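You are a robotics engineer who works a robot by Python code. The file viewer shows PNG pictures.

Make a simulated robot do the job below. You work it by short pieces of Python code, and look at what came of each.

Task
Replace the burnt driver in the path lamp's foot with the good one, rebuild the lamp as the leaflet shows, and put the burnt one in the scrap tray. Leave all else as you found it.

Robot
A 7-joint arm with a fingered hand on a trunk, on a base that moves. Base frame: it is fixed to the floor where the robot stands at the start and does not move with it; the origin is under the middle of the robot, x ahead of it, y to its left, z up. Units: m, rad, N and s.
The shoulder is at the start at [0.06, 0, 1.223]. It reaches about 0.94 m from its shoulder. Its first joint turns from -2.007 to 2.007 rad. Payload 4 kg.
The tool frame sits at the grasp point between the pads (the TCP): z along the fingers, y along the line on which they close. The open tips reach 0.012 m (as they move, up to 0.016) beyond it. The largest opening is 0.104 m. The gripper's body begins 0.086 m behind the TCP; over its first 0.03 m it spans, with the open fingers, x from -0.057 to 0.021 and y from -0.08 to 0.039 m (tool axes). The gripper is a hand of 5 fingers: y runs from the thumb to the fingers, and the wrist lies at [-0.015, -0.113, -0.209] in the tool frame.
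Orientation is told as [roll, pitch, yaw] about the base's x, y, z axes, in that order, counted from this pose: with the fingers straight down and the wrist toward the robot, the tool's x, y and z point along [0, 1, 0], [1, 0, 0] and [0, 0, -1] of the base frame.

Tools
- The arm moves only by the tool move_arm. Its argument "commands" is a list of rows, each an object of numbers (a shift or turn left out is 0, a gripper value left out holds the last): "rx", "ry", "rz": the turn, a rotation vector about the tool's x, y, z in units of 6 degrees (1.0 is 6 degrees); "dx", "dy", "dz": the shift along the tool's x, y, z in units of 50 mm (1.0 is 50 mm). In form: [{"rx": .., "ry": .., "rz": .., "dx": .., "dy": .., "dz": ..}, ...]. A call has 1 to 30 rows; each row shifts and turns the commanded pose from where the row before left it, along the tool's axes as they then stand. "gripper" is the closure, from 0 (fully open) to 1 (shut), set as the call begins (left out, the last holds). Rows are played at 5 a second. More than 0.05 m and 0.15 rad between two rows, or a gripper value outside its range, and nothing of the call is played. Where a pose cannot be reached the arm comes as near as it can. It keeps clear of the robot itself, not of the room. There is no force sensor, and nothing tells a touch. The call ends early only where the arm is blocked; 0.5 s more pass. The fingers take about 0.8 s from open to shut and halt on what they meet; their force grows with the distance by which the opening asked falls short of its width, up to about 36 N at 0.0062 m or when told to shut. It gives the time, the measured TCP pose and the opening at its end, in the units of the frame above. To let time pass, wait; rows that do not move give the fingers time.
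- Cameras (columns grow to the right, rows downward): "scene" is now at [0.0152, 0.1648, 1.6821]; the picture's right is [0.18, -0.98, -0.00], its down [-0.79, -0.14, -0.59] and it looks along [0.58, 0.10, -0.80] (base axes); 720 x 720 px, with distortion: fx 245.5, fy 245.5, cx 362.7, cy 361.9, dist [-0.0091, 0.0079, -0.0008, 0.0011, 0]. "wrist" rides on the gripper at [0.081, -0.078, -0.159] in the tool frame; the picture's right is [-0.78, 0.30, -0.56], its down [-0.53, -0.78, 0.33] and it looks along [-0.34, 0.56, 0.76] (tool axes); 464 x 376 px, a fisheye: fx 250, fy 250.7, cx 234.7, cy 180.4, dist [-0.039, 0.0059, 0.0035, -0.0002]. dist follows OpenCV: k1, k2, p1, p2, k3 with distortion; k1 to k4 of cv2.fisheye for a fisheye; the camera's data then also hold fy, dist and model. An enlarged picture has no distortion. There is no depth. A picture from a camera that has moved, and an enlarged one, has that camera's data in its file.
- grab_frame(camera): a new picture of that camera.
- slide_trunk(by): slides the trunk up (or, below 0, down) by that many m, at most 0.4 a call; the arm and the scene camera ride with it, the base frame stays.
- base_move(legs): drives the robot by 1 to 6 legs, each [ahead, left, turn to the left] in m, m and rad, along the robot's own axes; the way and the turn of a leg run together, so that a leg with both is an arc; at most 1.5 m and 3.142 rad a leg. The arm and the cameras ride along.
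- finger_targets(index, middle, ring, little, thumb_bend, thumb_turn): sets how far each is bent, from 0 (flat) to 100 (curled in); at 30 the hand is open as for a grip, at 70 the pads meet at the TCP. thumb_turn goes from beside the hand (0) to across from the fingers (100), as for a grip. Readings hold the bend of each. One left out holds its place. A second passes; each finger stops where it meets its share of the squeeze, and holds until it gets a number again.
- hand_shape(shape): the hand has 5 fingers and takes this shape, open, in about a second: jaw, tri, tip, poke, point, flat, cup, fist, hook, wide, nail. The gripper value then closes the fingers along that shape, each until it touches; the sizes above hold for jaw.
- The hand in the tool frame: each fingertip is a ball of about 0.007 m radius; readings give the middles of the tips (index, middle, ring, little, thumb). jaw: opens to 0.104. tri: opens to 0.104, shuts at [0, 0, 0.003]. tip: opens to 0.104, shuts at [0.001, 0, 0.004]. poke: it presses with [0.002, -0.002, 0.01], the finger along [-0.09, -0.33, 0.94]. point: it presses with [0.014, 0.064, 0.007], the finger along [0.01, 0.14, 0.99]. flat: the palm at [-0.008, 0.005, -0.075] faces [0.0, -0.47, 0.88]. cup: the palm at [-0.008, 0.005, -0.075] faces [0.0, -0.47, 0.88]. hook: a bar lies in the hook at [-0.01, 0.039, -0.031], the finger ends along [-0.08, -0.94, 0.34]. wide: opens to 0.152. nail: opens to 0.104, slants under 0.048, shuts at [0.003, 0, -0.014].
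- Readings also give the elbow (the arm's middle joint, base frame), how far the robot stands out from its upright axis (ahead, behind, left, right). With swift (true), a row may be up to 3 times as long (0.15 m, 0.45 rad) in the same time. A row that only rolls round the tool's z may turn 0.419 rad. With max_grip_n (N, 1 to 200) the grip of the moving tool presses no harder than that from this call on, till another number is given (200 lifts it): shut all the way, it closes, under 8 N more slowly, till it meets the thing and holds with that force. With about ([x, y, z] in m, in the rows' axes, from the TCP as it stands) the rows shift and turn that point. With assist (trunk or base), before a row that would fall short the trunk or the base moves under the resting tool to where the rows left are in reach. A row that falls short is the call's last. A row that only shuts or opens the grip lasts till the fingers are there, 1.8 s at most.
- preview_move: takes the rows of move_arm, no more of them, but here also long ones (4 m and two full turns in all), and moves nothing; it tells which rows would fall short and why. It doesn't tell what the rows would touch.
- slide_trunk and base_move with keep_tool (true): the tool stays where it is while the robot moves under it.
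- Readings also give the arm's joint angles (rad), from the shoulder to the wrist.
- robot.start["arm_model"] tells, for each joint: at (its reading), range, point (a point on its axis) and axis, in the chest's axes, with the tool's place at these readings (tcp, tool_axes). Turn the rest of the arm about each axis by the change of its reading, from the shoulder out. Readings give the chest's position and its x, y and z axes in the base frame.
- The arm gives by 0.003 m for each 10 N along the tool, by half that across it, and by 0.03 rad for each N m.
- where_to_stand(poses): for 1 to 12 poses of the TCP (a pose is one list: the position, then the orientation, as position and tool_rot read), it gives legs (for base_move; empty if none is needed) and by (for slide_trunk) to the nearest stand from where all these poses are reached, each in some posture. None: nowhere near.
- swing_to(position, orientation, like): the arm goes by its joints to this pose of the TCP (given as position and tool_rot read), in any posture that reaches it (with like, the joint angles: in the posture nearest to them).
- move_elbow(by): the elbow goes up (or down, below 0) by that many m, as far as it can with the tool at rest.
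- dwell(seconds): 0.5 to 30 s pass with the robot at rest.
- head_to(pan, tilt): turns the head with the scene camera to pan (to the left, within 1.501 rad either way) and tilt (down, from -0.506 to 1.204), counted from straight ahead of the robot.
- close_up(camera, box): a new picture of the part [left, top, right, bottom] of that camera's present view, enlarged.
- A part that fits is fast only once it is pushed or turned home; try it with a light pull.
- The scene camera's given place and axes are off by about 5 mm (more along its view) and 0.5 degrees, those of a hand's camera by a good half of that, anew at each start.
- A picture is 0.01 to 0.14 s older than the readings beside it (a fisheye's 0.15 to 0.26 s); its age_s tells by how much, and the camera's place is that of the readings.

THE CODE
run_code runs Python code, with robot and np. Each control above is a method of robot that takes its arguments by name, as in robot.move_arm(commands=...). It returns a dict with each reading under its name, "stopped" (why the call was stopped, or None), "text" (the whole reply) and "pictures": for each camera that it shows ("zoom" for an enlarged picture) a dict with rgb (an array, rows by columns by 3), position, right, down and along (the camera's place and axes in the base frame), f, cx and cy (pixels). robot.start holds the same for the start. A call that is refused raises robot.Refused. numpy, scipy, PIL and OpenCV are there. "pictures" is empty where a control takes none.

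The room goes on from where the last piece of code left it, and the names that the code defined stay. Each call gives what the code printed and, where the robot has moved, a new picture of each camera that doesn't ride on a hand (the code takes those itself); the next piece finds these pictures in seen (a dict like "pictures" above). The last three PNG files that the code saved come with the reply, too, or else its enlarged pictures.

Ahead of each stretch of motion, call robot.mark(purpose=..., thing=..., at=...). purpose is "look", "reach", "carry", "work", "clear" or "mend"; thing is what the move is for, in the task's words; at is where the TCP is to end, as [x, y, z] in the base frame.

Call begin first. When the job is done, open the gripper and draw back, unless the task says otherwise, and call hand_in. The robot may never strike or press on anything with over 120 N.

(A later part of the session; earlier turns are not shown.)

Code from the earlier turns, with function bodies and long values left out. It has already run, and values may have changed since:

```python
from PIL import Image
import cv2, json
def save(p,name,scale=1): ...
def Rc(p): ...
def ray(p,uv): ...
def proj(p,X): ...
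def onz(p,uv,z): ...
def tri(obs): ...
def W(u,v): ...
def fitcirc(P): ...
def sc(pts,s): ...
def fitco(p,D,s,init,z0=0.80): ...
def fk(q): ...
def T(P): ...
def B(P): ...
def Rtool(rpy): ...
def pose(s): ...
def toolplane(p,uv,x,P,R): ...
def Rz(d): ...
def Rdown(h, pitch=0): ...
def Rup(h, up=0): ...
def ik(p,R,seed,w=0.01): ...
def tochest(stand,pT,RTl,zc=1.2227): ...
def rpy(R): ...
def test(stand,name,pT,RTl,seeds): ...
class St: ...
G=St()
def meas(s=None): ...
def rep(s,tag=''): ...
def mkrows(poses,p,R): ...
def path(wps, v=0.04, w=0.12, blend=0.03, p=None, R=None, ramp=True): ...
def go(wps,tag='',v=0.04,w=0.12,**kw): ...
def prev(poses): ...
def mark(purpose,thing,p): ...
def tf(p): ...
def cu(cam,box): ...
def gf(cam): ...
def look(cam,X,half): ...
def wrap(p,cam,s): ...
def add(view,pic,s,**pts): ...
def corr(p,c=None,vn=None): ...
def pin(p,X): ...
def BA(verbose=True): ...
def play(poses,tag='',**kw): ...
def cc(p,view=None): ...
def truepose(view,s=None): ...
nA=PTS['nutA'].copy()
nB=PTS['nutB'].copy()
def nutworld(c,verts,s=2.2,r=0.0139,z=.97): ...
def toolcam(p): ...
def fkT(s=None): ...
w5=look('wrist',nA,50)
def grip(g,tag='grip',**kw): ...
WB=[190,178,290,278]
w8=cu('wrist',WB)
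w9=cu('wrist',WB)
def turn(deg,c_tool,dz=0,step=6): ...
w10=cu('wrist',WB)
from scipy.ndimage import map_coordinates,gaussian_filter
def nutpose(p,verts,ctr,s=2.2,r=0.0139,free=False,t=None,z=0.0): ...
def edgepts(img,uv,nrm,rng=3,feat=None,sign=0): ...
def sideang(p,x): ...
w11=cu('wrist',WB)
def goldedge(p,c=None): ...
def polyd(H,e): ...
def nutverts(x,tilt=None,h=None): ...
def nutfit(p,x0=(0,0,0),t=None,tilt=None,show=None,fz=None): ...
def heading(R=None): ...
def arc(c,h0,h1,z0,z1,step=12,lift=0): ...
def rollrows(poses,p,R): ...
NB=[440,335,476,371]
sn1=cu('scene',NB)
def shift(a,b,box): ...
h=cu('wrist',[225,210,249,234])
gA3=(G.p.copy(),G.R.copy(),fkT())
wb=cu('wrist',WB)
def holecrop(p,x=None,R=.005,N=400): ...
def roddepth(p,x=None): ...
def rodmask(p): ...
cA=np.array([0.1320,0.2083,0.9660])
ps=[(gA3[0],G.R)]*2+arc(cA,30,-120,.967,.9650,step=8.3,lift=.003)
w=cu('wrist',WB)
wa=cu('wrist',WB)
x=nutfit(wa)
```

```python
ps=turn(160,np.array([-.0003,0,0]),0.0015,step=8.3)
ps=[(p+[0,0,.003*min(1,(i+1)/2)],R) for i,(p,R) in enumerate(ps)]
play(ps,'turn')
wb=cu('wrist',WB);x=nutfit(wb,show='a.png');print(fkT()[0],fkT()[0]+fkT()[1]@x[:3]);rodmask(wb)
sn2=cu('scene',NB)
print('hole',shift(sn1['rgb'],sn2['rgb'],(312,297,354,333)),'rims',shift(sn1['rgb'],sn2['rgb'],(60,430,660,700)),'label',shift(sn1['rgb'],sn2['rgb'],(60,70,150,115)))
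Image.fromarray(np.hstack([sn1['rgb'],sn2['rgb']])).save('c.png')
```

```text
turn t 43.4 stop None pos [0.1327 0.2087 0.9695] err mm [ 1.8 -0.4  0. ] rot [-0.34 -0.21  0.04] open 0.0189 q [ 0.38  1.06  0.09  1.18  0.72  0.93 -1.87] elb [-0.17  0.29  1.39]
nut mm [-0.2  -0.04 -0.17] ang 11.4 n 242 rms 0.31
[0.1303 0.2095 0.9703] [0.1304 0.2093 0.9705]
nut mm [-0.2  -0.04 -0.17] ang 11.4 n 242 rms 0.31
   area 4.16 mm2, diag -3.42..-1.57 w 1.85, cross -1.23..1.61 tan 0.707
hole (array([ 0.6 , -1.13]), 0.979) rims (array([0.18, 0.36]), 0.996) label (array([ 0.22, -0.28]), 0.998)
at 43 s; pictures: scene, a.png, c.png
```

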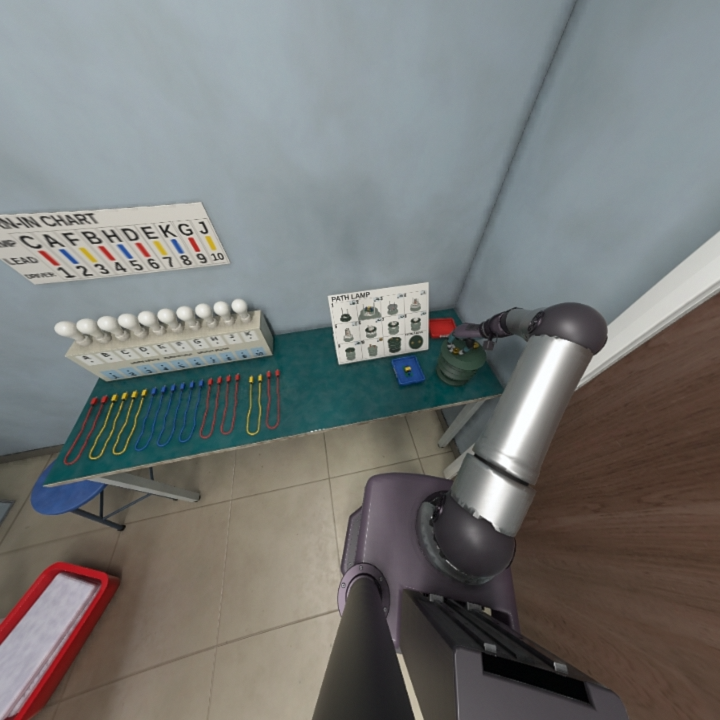

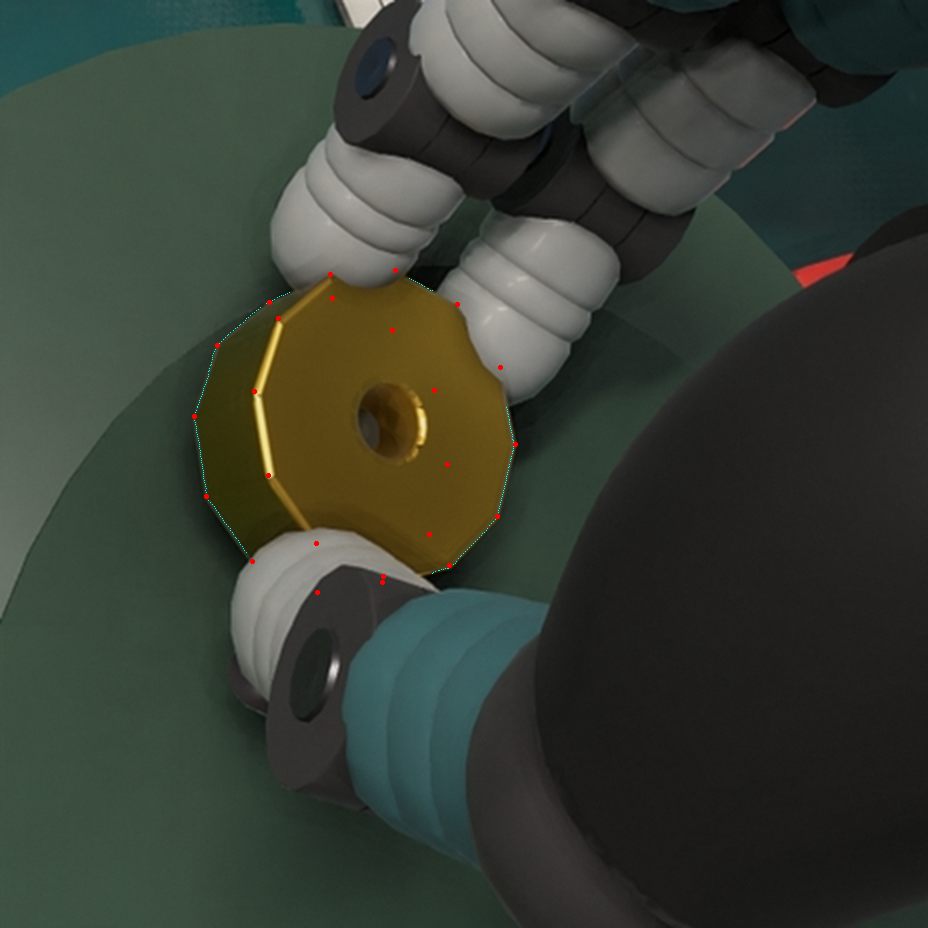

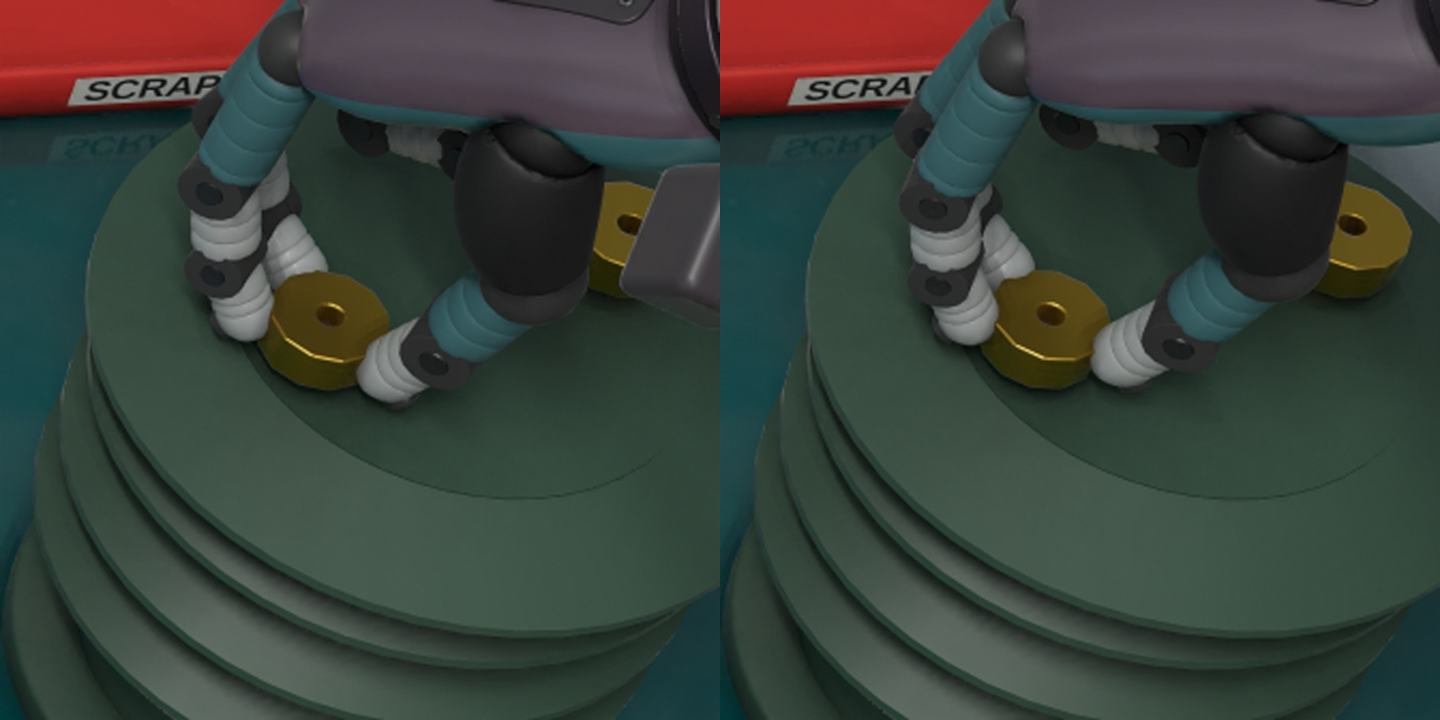

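```python
def quiet(f,*a,**k):
    import io,contextlib
    with contextlib.redirect_stdout(io.StringIO()): return f(*a,**k)
def back(c,h1,z1,step=12):
    h0=heading() if abs(heading())<170 else heading()
    ps=[(np.r_[G.p[:2],z1],G.R)]+arc(c,h0,h1,z1,z1,step=step,lift=.0015)
    return play(ps,'back',gripper=0.6,swift=True)
def stroke(c,h0,h1,z,pull=.003,ztool=-.001):
    s=back(c,h0,z)
    if s['stopped']:return None
    w=cu('wrist',WB);x=nutfit(w)
    e=x[:3]-[-.0003,0,ztool];e=np.clip(e,-.003,.003)
    if np.linalg.norm(e)<.0007:e*=0
    s=go([(G.p+G.R@e,None,.004)],'grip',gripper=1.0,max_grip_n=15)
    ps=turn(h1-h0,np.array([-.0003,0,0]),(h1-h0)/360*.001,step=10)
    n=len(ps);ps=[(p+[0,0,pull*np.clip((i+1-(n-4))/4,0,1)],R) for i,(p,R) in enumerate(ps)]
    s=play(ps,'turn',swift=True)
    wb=cu('wrist',WB);x=nutfit(wb,show='a.png');print('   fk',fkT()[0],'nut',fkT()[0]+fkT()[1]@x[:3])
    return wb
cA=np.array([0.1315,0.2088,0.969])
prev(arc(cA,40,-135,.969,.969,step=25)+arc(cA,-135,55,.969,.969,step=25))
wb=stroke(cA,-130,50,.9695)
sn3=cu('scene',NB)
print('hole',shift(sn1['rgb'],sn3['rgb'],(312,297,354,333)),'rims',shift(sn1['rgb'],sn3['rgb'],(60,430,660,700)))
Image.fromarray(np.hstack([sn1['rgb'],sn3['rgb']])).save('c.png')
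```

```text
every row is in reach
fingertips at the last pose, as now bent (base frame): [[0.706, 0.01, 0.966], [0.725, 0.012, 0.965], [0.744, -0.005, 1.036], [0.756, -0.004, 1.04], [0.723, -0.022, 0.968]]
back t 48.3 stop None pos [0.1314 0.2082 0.9705] err mm [-0.1 -0.6  1. ] rot [-0.26  0.14 -0.3 ] open 0.04 q [-0.55  1.56 -1.43  1.    0.83  1.4   1.54] elb [-0.04  0.56  1.22]
nut mm [-1.15 -0.67  2.5 ] ang 21.3 n 220 rms 0.17
grip t 49.2 stop None pos [0.1319 0.2098 0.9691] err mm [ 0.7 -0.1  2.6] rot [-0.26  0.14 -0.19] open 0.0195 q [-0.54  1.57 -1.42  1.    0.83  1.4   1.54] elb [-0.04  0.56  1.22]
turn t 53.6 stop None pos [0.1312 0.2089 0.9693] err mm [ 0.4 -1.4 -0.7] rot [-0.07 -0.09  0.01] open 0.019 q [ 0.45  1.11  0.23  1.08  0.52  1.04 -1.88] elb [-0.18  0.28  1.37]
nut mm [-1.16  0.65 -0.77] ang 19.2 n 248 rms 0.4
   fk [0.1285 0.2089 0.9751] nut [0.1298 0.2087 0.9758]
hole (array([  8.09, -14.36]), 0.965) rims (array([  5.73, -10.33]), 0.993)
at 54 s; pictures: scene, a.png, c.png
```

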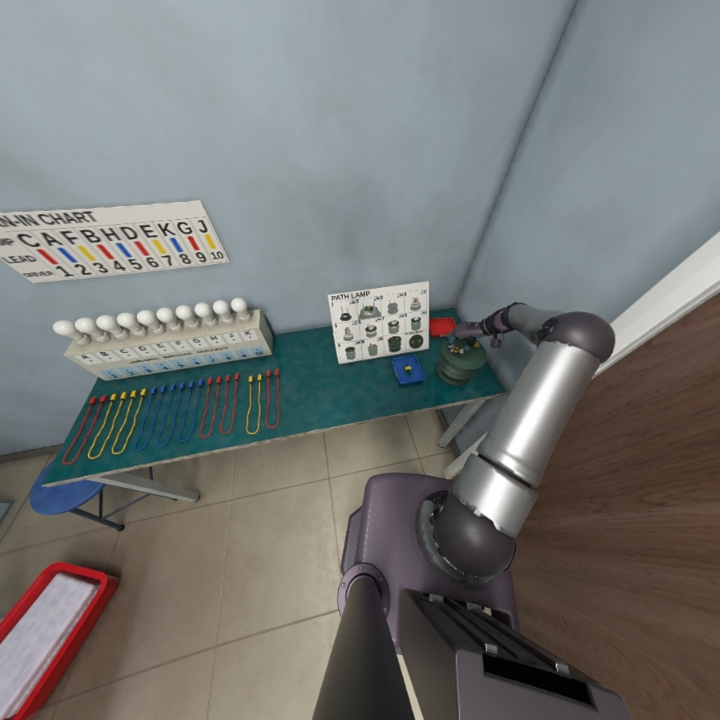

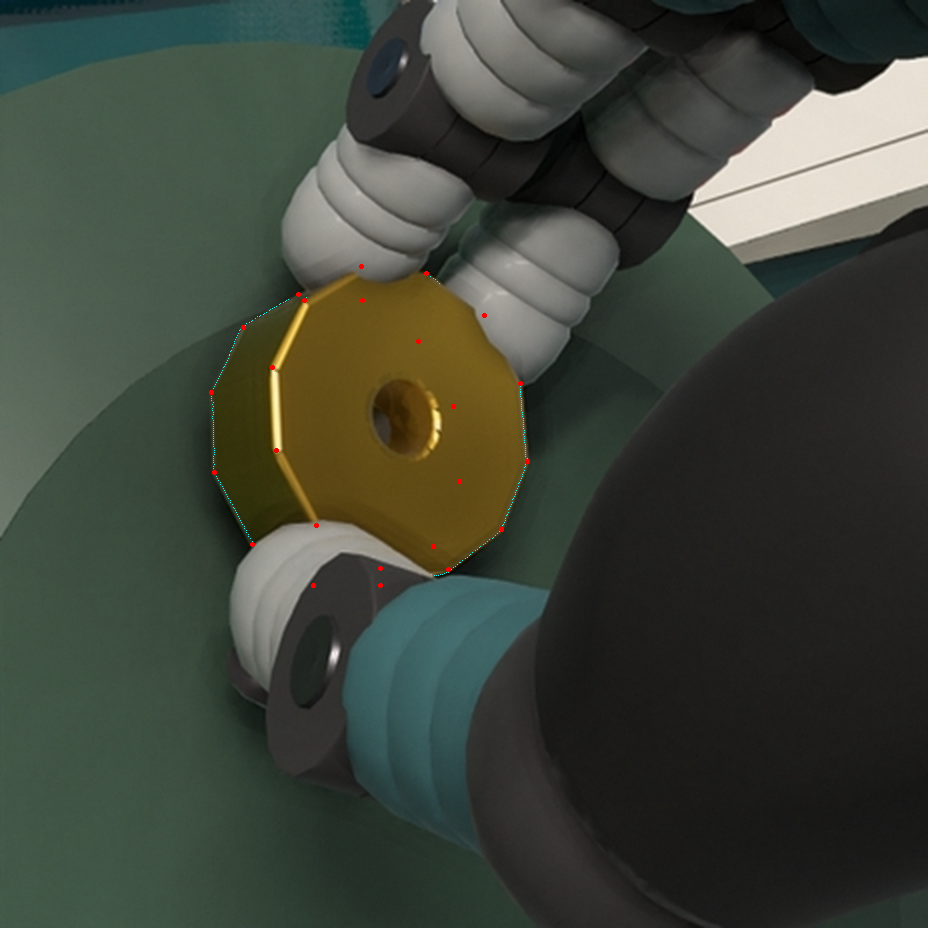

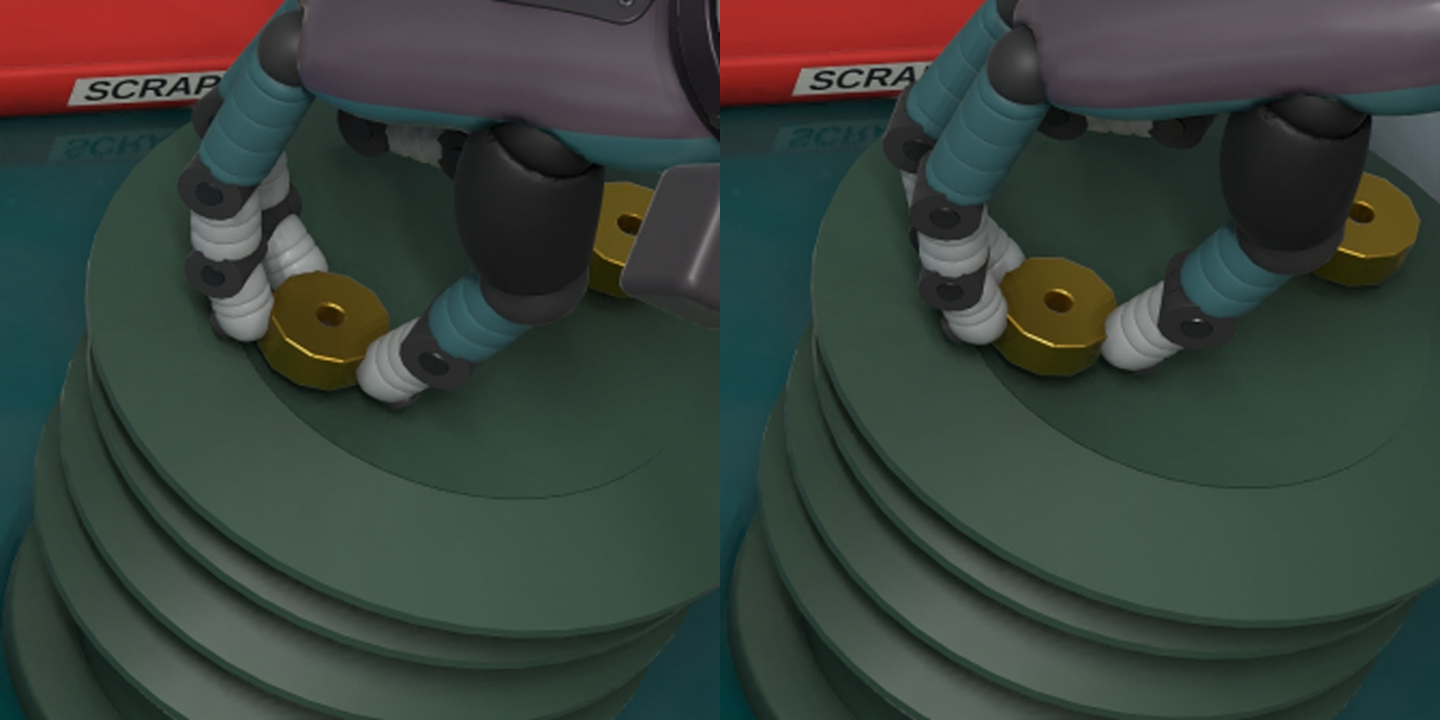

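```python
print(G.s['trunk travel left (down, up)'],G.s['chest position'],w5['s']['trunk travel left (down, up)'])
def fkT(s=None):
    s=s or G.s;t,Rq,_=fk(np.array(s['joint angles']));return G.cR@t+G.cp+[0,0,0.187-s['trunk travel left (down, up)'][1]],G.cR@Rq
f0=fkT()[0]
go([(G.p+[0,0,.004],None,.002)],'pull');print(f0,fkT()[0])
sn4=cu('scene',NB)
print('hole',shift(sn3['rgb'],sn4['rgb'],(318,283,360,319)),'rims',shift(sn3['rgb'],sn4['rgb'],(60,430,660,700)))
```

```text
[-0.798, 0.192] [0.0869, -0.1751, 1.2184] [-0.803, 0.187]
pull t 54.4 stop None pos [0.13   0.2092 0.9708] err mm [-0.9 -1.  -3.2] rot [-0.09  0.07  0.35] open 0.0179 q [ 0.45  1.11  0.23  1.07  0.51  1.05 -1.88] elb [-0.18  0.28  1.37]
[0.1285 0.2089 0.9701] [0.1286 0.2096 0.9711]
hole (array([-1.07, -0.06]), 0.998) rims (array([-1.12, -0.01]), 0.999)
at 54 s; pictures: scene, 138_zoom.png
```

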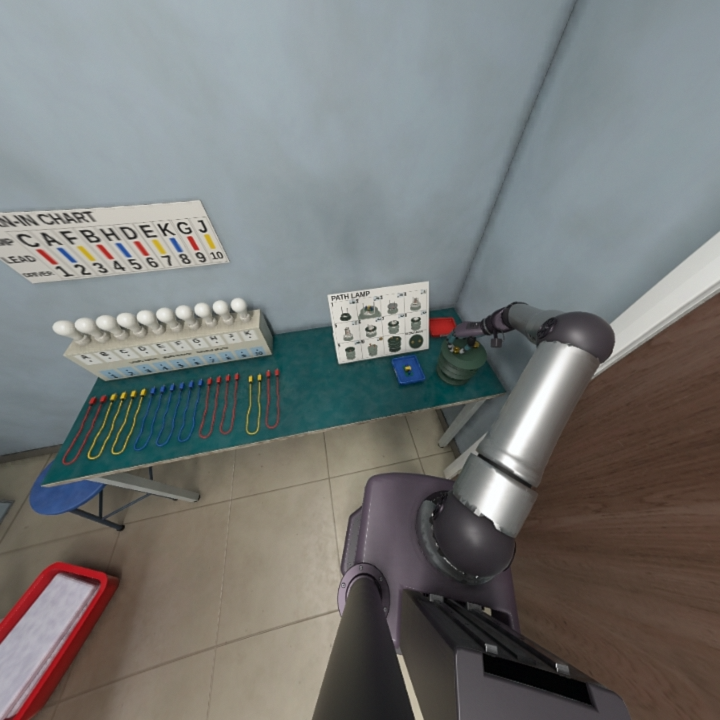

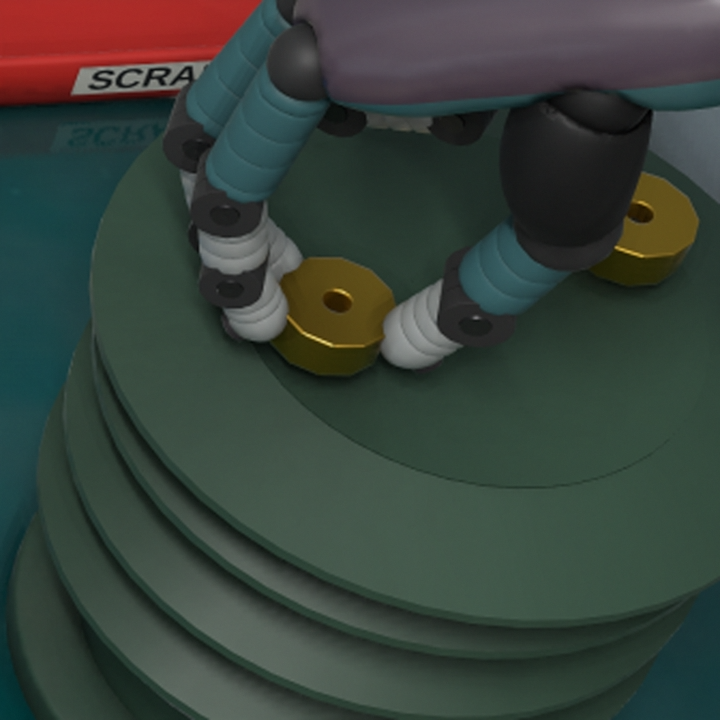

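```python
def stroke(c,h0,h1,z,pull=.004,pitch=.0012):
    s=back(c,h0,z)
    if s['stopped']:return None
    s=robot.move_arm(commands=[{}],gripper=1.0,max_grip_n=15);G.s=s
    f0=fkT()[0]
    ps=turn(h1-h0,np.zeros(3),(h1-h0)/360*pitch,step=10)
    n=len(ps);ps=[(p+[0,0,pull*np.clip((i+1-(n-4))/3,0,1)],R) for i,(p,R) in enumerate(ps)]
    s=play(ps,'turn',swift=True)
    f=fkT()[0];print('   fk',f0,f,'lag',round((G.p[2]-f[2])*1e3,1))
    return G.p[2]-f[2]
cA=np.array([0.1312,0.2093,0.969]);tot=502;zc=.9698
for k in range(3):
    lag=stroke(cA,-130,50,zc);tot+=178;zc+=.0006
    wb=cu('wrist',WB);x=nutfit(wb,show='a.png');print('   total',tot,'nut',fkT()[0]+fkT()[1]@x[:3])
    if lag is None or lag<.001:break
sn5=cu('scene',NB)
Image.fromarray(np.hstack([sn4['rgb'],sn5['rgb']])).save('c.png')
```

```text
back t 58.4 stop None pos [0.1314 0.2107 0.9706] err mm [0.2 1.4 0.8] rot [-0.34  0.13  0.1 ] open 0.0415 q [-0.55  1.55 -1.41  1.01  0.82  1.38  1.54] elb [-0.04  0.57  1.22]
turn t 64.7 stop None pos [0.1323 0.2083 0.9715] err mm [ 1.1 -1.  -2.9] rot [-0.15 -0.18  0.12] open 0.0184 q [ 0.48  1.11  0.29  1.07  0.46  1.04 -1.85] elb [-0.18  0.27  1.37]
   fk [0.13   0.2099 0.9707] [0.1305 0.2088 0.974 ] lag 0.4
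nut mm [0.04 0.53 1.93] ang 18.3 n 244 rms 0.33
   total 680 nut [0.1308 0.2092 0.9721]
at 65 s; pictures: scene, a.png, c.png
```

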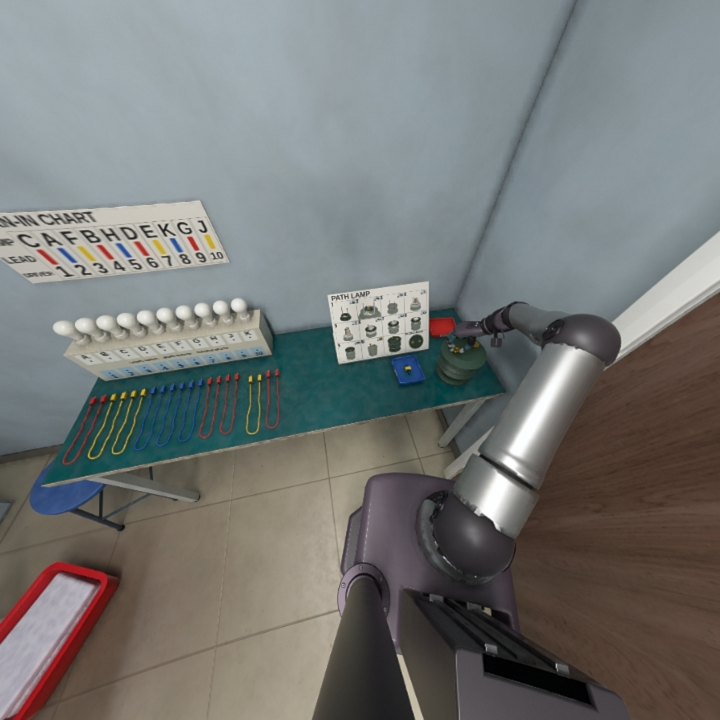

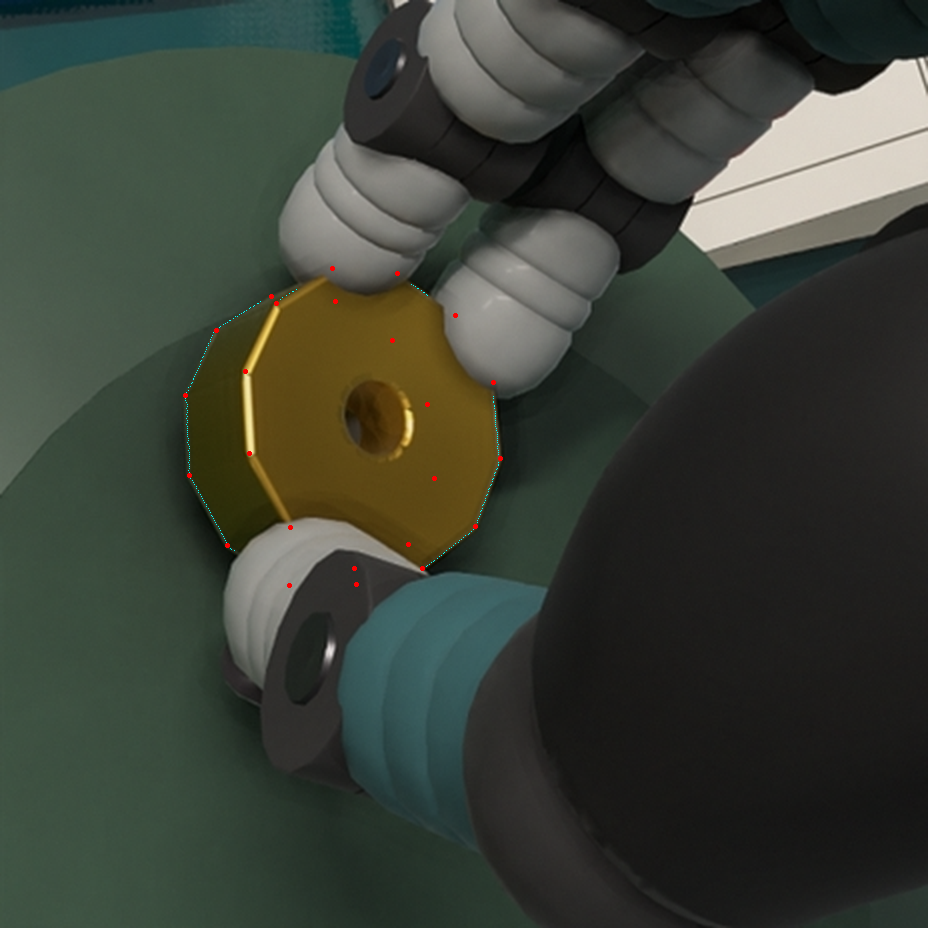

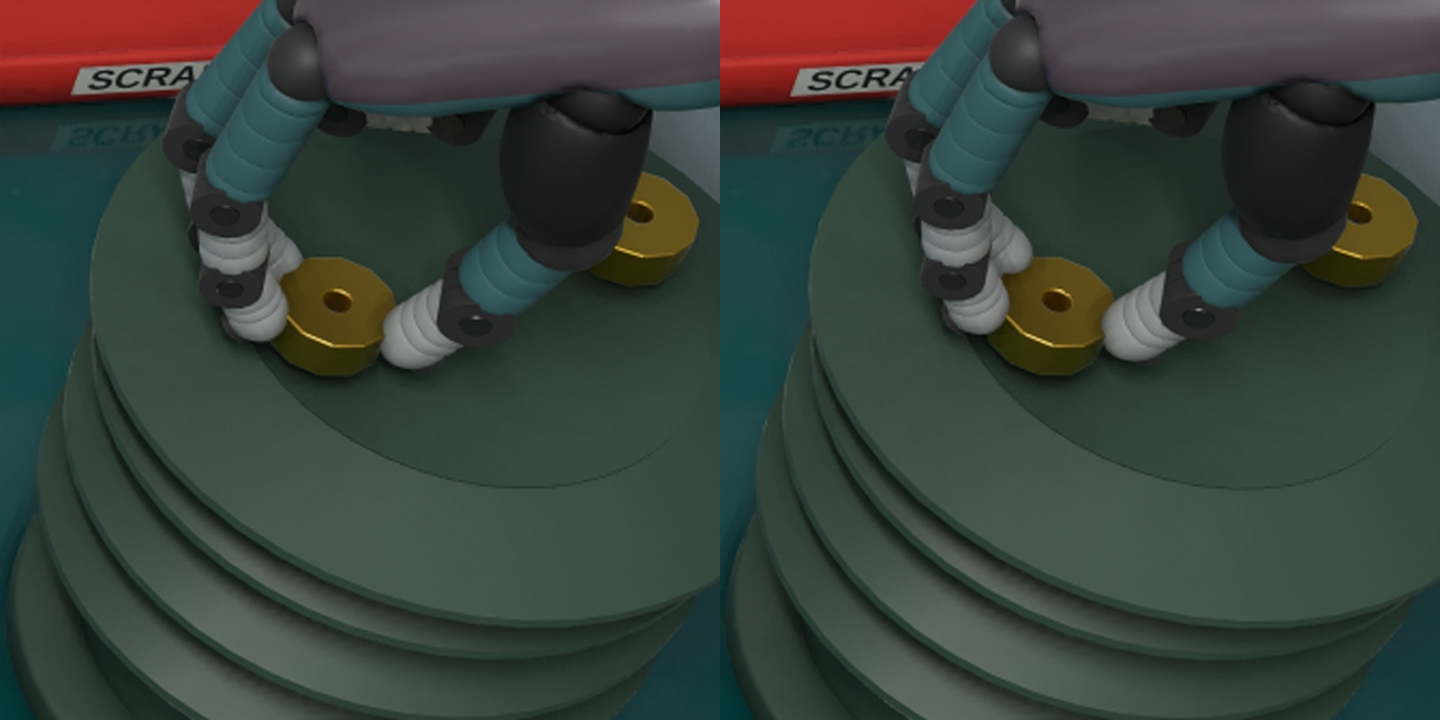

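```python
def rise(ref,new,boxA,boxR):
    a,ca=shift(ref['rgb'],new['rgb'],boxA);b,cb=shift(ref['rgb'],new['rgb'],boxR);k=np.array([1.344,-2.71]);return float((a-b)@k/(k@k)),ca,cb
BA_=(318,283,360,319);BR=(60,430,660,700)
print(rise(sn4,sn5,BA_,BR))
def stroke(c,h0,h1,z,pull=.004,pitch=.0012,F=20):
    s=back(c,h0,z)
    if s['stopped']:return None
    s=robot.move_arm(commands=[{}],gripper=1.0,max_grip_n=F);G.s=s
    ps=turn(h1-h0,np.zeros(3),(h1-h0)/360*pitch,step=10)
    n=len(ps);ps=[(p+[0,0,pull*np.clip((i+1-(n-4))/3,0,1)],R) for i,(p,R) in enumerate(ps)]
    return play(ps,'turn',swift=True)
zc=.9688;last=sn5
for k in range(3):
    s=stroke(cA,-130,50,zc);tot+=178;zc+=.00055
    wb=cu('wrist',WB);x=nutfit(wb,show='a.png');new=cu('scene',NB);r=rise(last,new,BA_,BR);print('   total',tot,'nut',fkT()[0]+fkT()[1]@x[:3],'rise',r)
    Image.fromarray(np.hstack([last['rgb'],new['rgb']])).save('c.png');last=new
    if s is None or s['stopped'] or not(0.1<r[0]<1.1):break
```

```text
(0.3919922504239142, 0.993, 0.998)
back t 68.8 stop None pos [0.1331 0.2109 0.9686] err mm [ 1.9  1.6 -0.2] rot [-0.26  0.14 -0.13] open 0.0416 q [-0.55  1.54 -1.38  1.    0.78  1.38  1.55] elb [-0.04  0.56  1.23]
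turn t 74.7 stop None pos [0.132  0.2088 0.9713] err mm [ 0.8 -0.5 -2.1] rot [-0.06 -0.25  0.18] open 0.0169 q [ 0.51  1.12  0.36  1.07  0.38  1.02 -1.81] elb [-0.19  0.26  1.37]
nut mm [-0.58  0.66  0.06] ang 14.7 n 244 rms 0.29
   total 858 nut [0.1302 0.2087 0.9722] rise (0.5426255098664151, 0.992, 0.999)
back t 78.7 stop None pos [0.1304 0.2096 0.9695] err mm [-0.8  0.3  0.1] rot [-0.41  0.04  0.27] open 0.0427 q [-0.55  1.54 -1.38  1.01  0.78  1.37  1.55] elb [-0.04  0.57  1.23]
turn t 84.9 stop None pos [0.1323 0.2089 0.9706] err mm [ 1.1 -0.4 -3.4] rot [-0.05  0.12  0.18] open 0.0171 q [ 0.53  1.13  0.41  1.07  0.33  1.02 -1.79] elb [-0.2   0.26  1.37]
nut mm [-0.77  0.2  -0.86] ang 14.0 n 242 rms 0.31
   total 1036 nut [0.1299 0.209  0.9728] rise (0.4953600025179129, 0.992, 0.998)
back t 88.8 stop None pos [0.1307 0.2107 0.9703] err mm [-0.5  1.4  0.4] rot [-0.25  0.06 -0.01] open 0.0426 q [-0.55  1.55 -1.4   1.02  0.81  1.38  1.54] elb [-0.04  0.57  1.22]
turn t 95.0 stop None pos [0.1332 0.2081 0.9715] err mm [ 2.  -1.2 -3. ] rot [ 0.02 -0.24  0.12] open 0.0165 q [ 0.52  1.13  0.38  1.07  0.36  1.02 -1.81] elb [-0.19  0.26  1.37]
nut mm [ 0.5  -0.1  -0.37] ang 14.7 n 236 rms 0.29
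   total 1214 nut [0.1303 0.2096 0.9726] rise (0.4493228519384213, 0.996, 0.998)
at 95 s; pictures: scene, a.png, c.png
```

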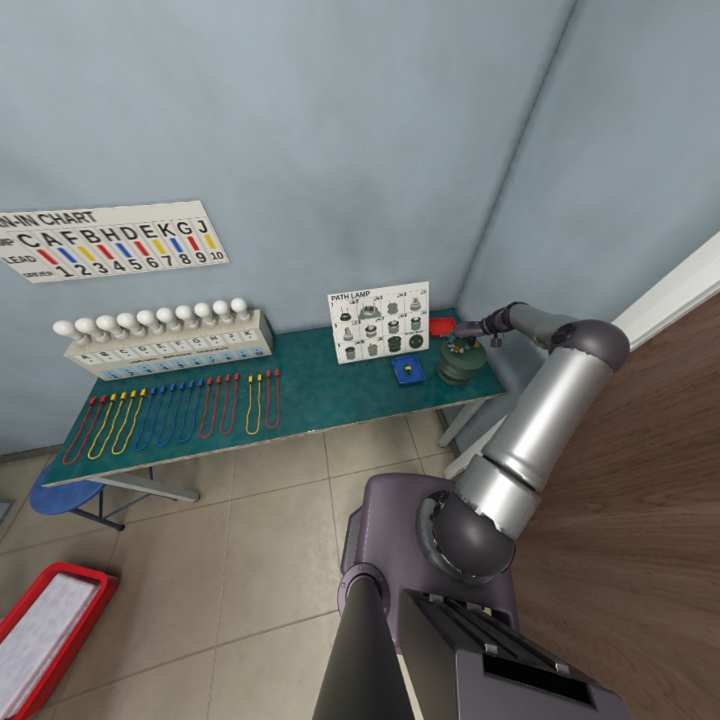

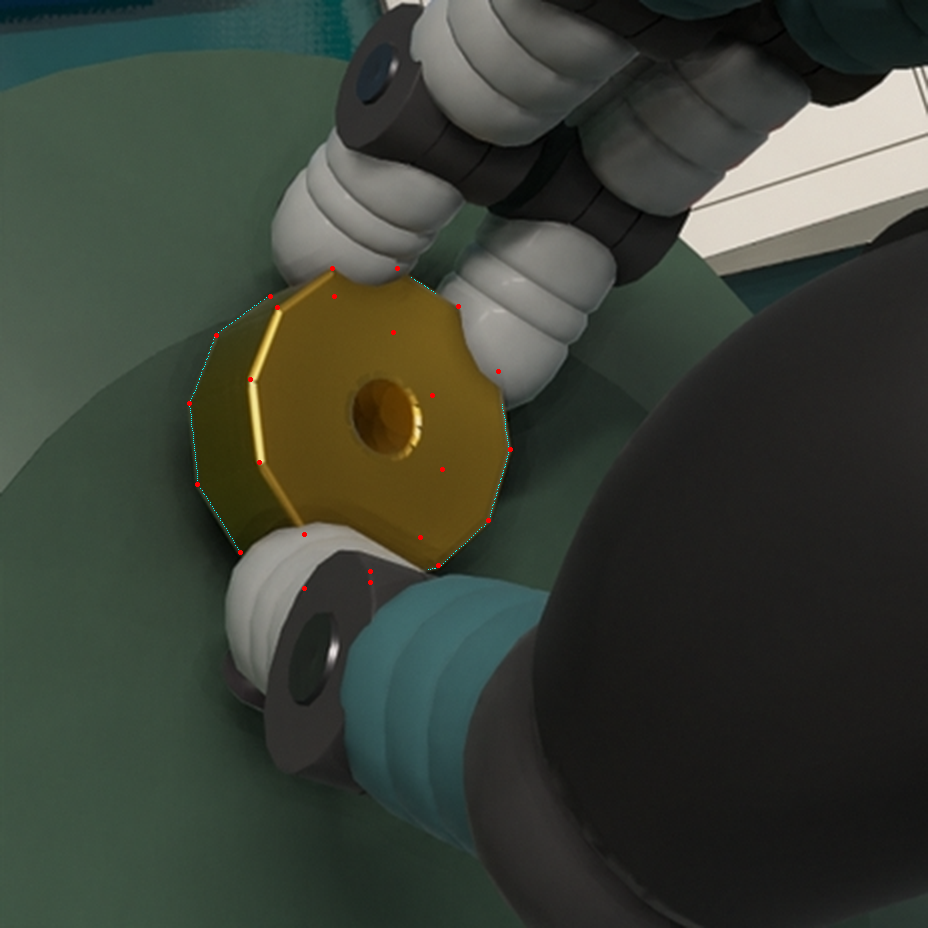

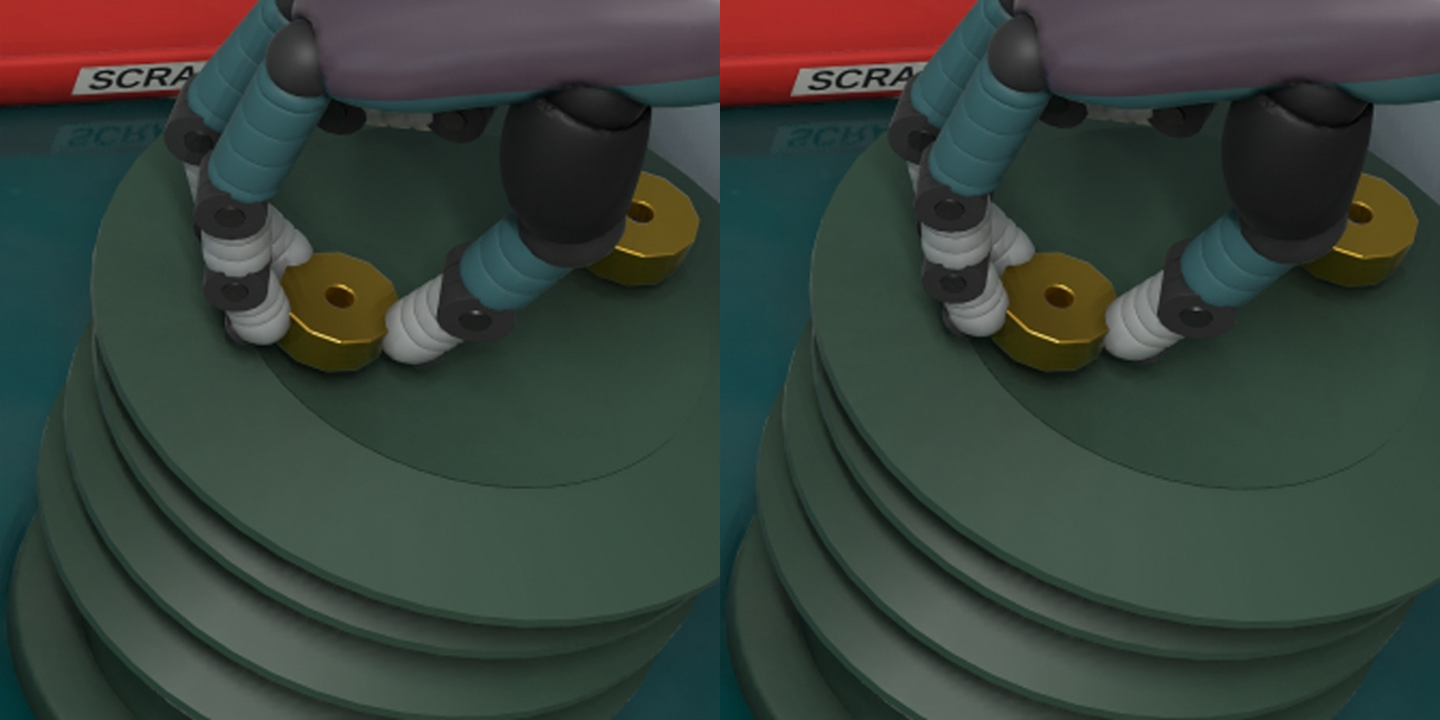

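```python
for k in range(4):
    s=stroke(cA,-130,50,zc);tot+=178;zc+=.0005
    wb=cu('wrist',WB);x=nutfit(wb,show='a.png');new=cu('scene',NB);r=rise(last,new,(320,277,362,313),BR);print('   total',tot,'nut',fkT()[0]+fkT()[1]@x[:3],'rise',r)
    Image.fromarray(np.hstack([last['rgb'],new['rgb']])).save('c.png');last=new
    if s is None or s['stopped'] or not(0.15<r[0]<0.9):break
```

```text
back t 99.0 stop None pos [0.1313 0.2092 0.9696] err mm [ 0.1 -0.1 -0.9] rot [-0.38  0.17  0.16] open 0.0435 q [-0.55  1.57 -1.41  1.01  0.82  1.38  1.54] elb [-0.04  0.57  1.22]
turn t 105.4 stop None pos [0.1329 0.2099 0.9714] err mm [ 1.7  0.6 -3.7] rot [-0.08 -0.01  0.24] open 0.017 q [ 0.49  1.13  0.32  1.07  0.42  1.03 -1.83] elb [-0.19  0.26  1.37]
nut mm [-0.37 -0.45 -1.2 ] ang 14.6 n 245 rms 0.33
   total 1392 nut [0.13   0.2095 0.9743] rise (0.024606477767835613, 0.994, 0.996)
at 105 s; pictures: scene, a.png, c.png
```

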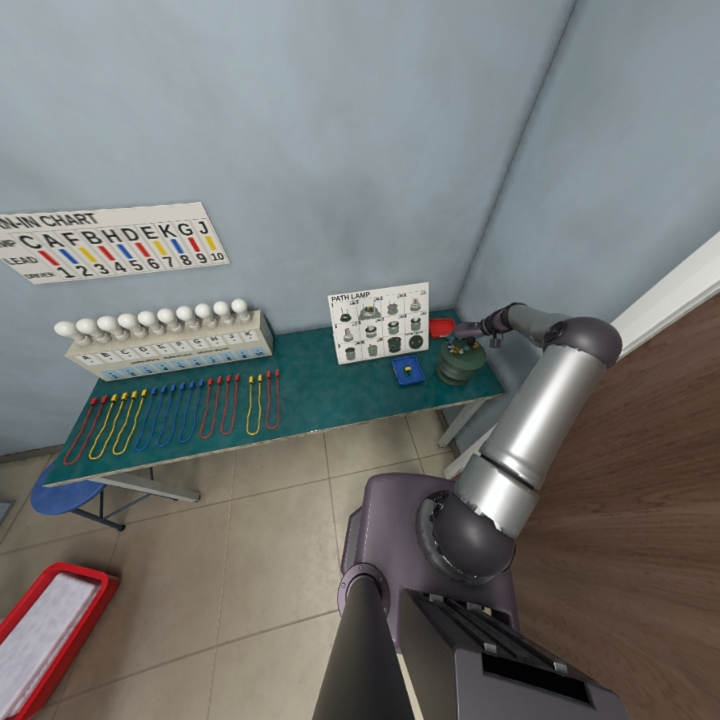

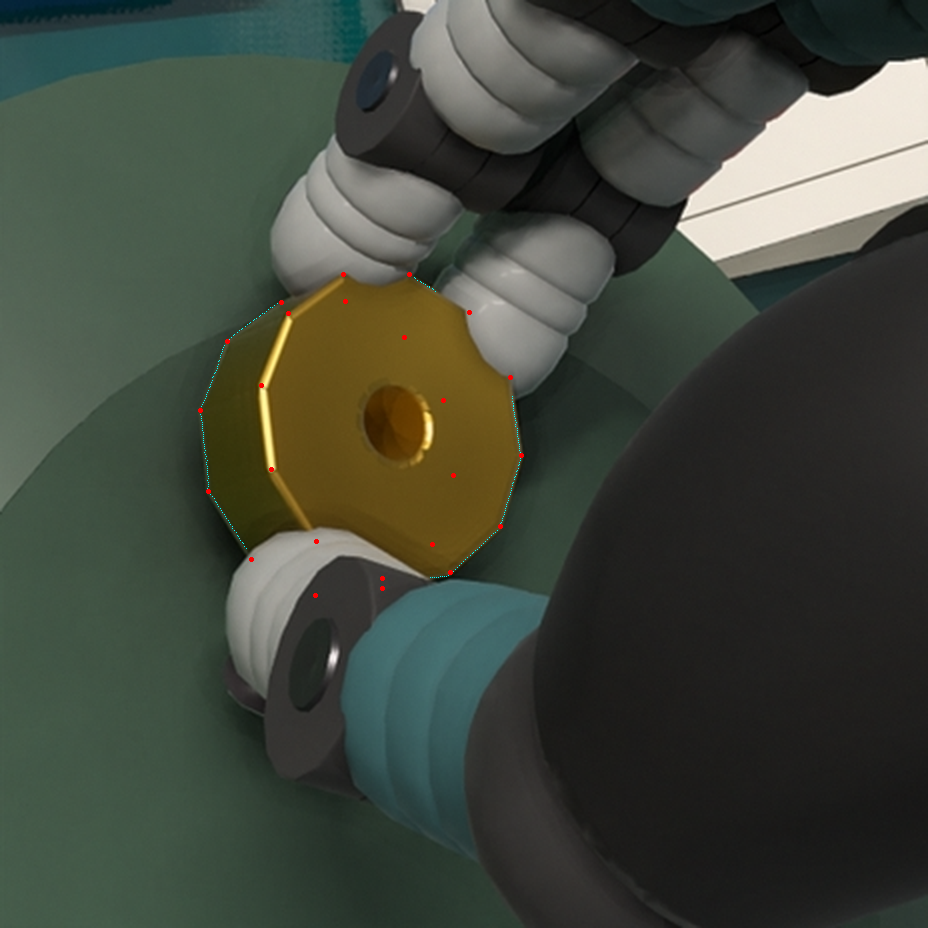

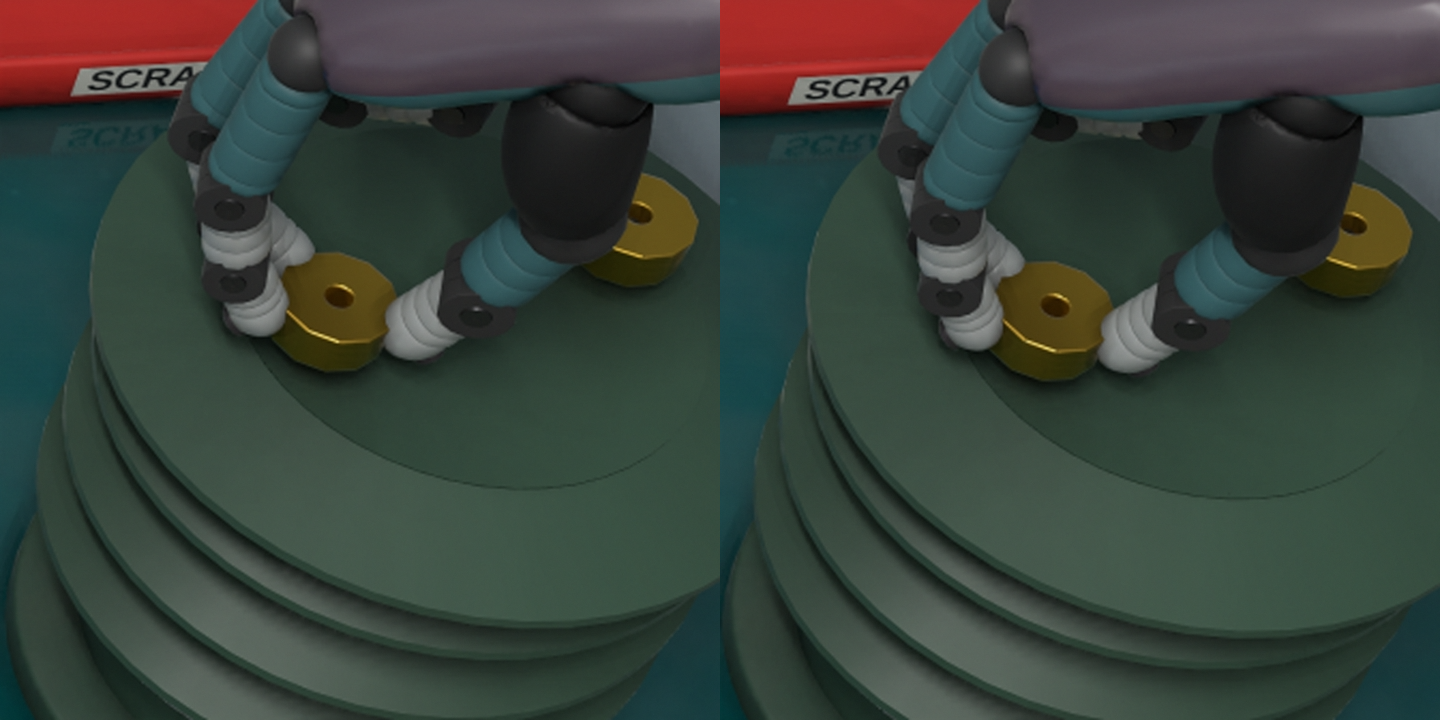

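```python
def rise2(ref,new,X,Xr,h=18):
    o=[]
    for P in (X,Xr):
        u=proj(corr(ref),P);box=(int(u[0]-h),int(u[1]-h),int(u[0]+h),int(u[1]+h));a,c=shift(ref['rgb'],new['rgb'],box)
        o.append(a-(proj(corr(new),P)-u))
    k=proj(corr(ref),X+[0,0,.001])-proj(corr(ref),X);return round(float((o[0]-o[1])@k/(k@k)),2)
for k in range(4):
    s=stroke(cA,-130,50,zc);tot+=178;zc+=.0005
    wb=cu('wrist',WB);x=nutfit(wb,show='a.png');new=cu('scene',NB);r=rise2(last,new,nA+[0,0,.004],nB);print('   total',tot,'nut',fkT()[0]+fkT()[1]@x[:3],'rise',r)
    Image.fromarray(np.hstack([last['rgb'],new['rgb']])).save('c.png');last=new
    if s is None or s['stopped'] or not(0.1<r<1.0):break
```

```text
back t 109.3 stop None pos [0.1315 0.2079 0.9708] err mm [ 0.3 -1.4 -0.2] rot [-0.21  0.1   0.27] open 0.0424 q [-0.55  1.55 -1.4   1.    0.81  1.38  1.54] elb [-0.04  0.56  1.23]
turn t 115.4 stop None pos [0.1319 0.209  0.9749] err mm [ 0.7 -0.3 -0.7] rot [ 0.01 -0.08  0.3 ] open 0.0175 q [ 0.52  1.13  0.38  1.07  0.35  1.02 -1.8 ] elb [-0.19  0.26  1.37]
nut mm [-0.84  0.01 -1.6 ] ang 11.3 n 243 rms 0.33
   total 1570 nut [0.1305 0.2089 0.9786] rise 4.76
at 115 s; pictures: scene, a.png, c.png
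```

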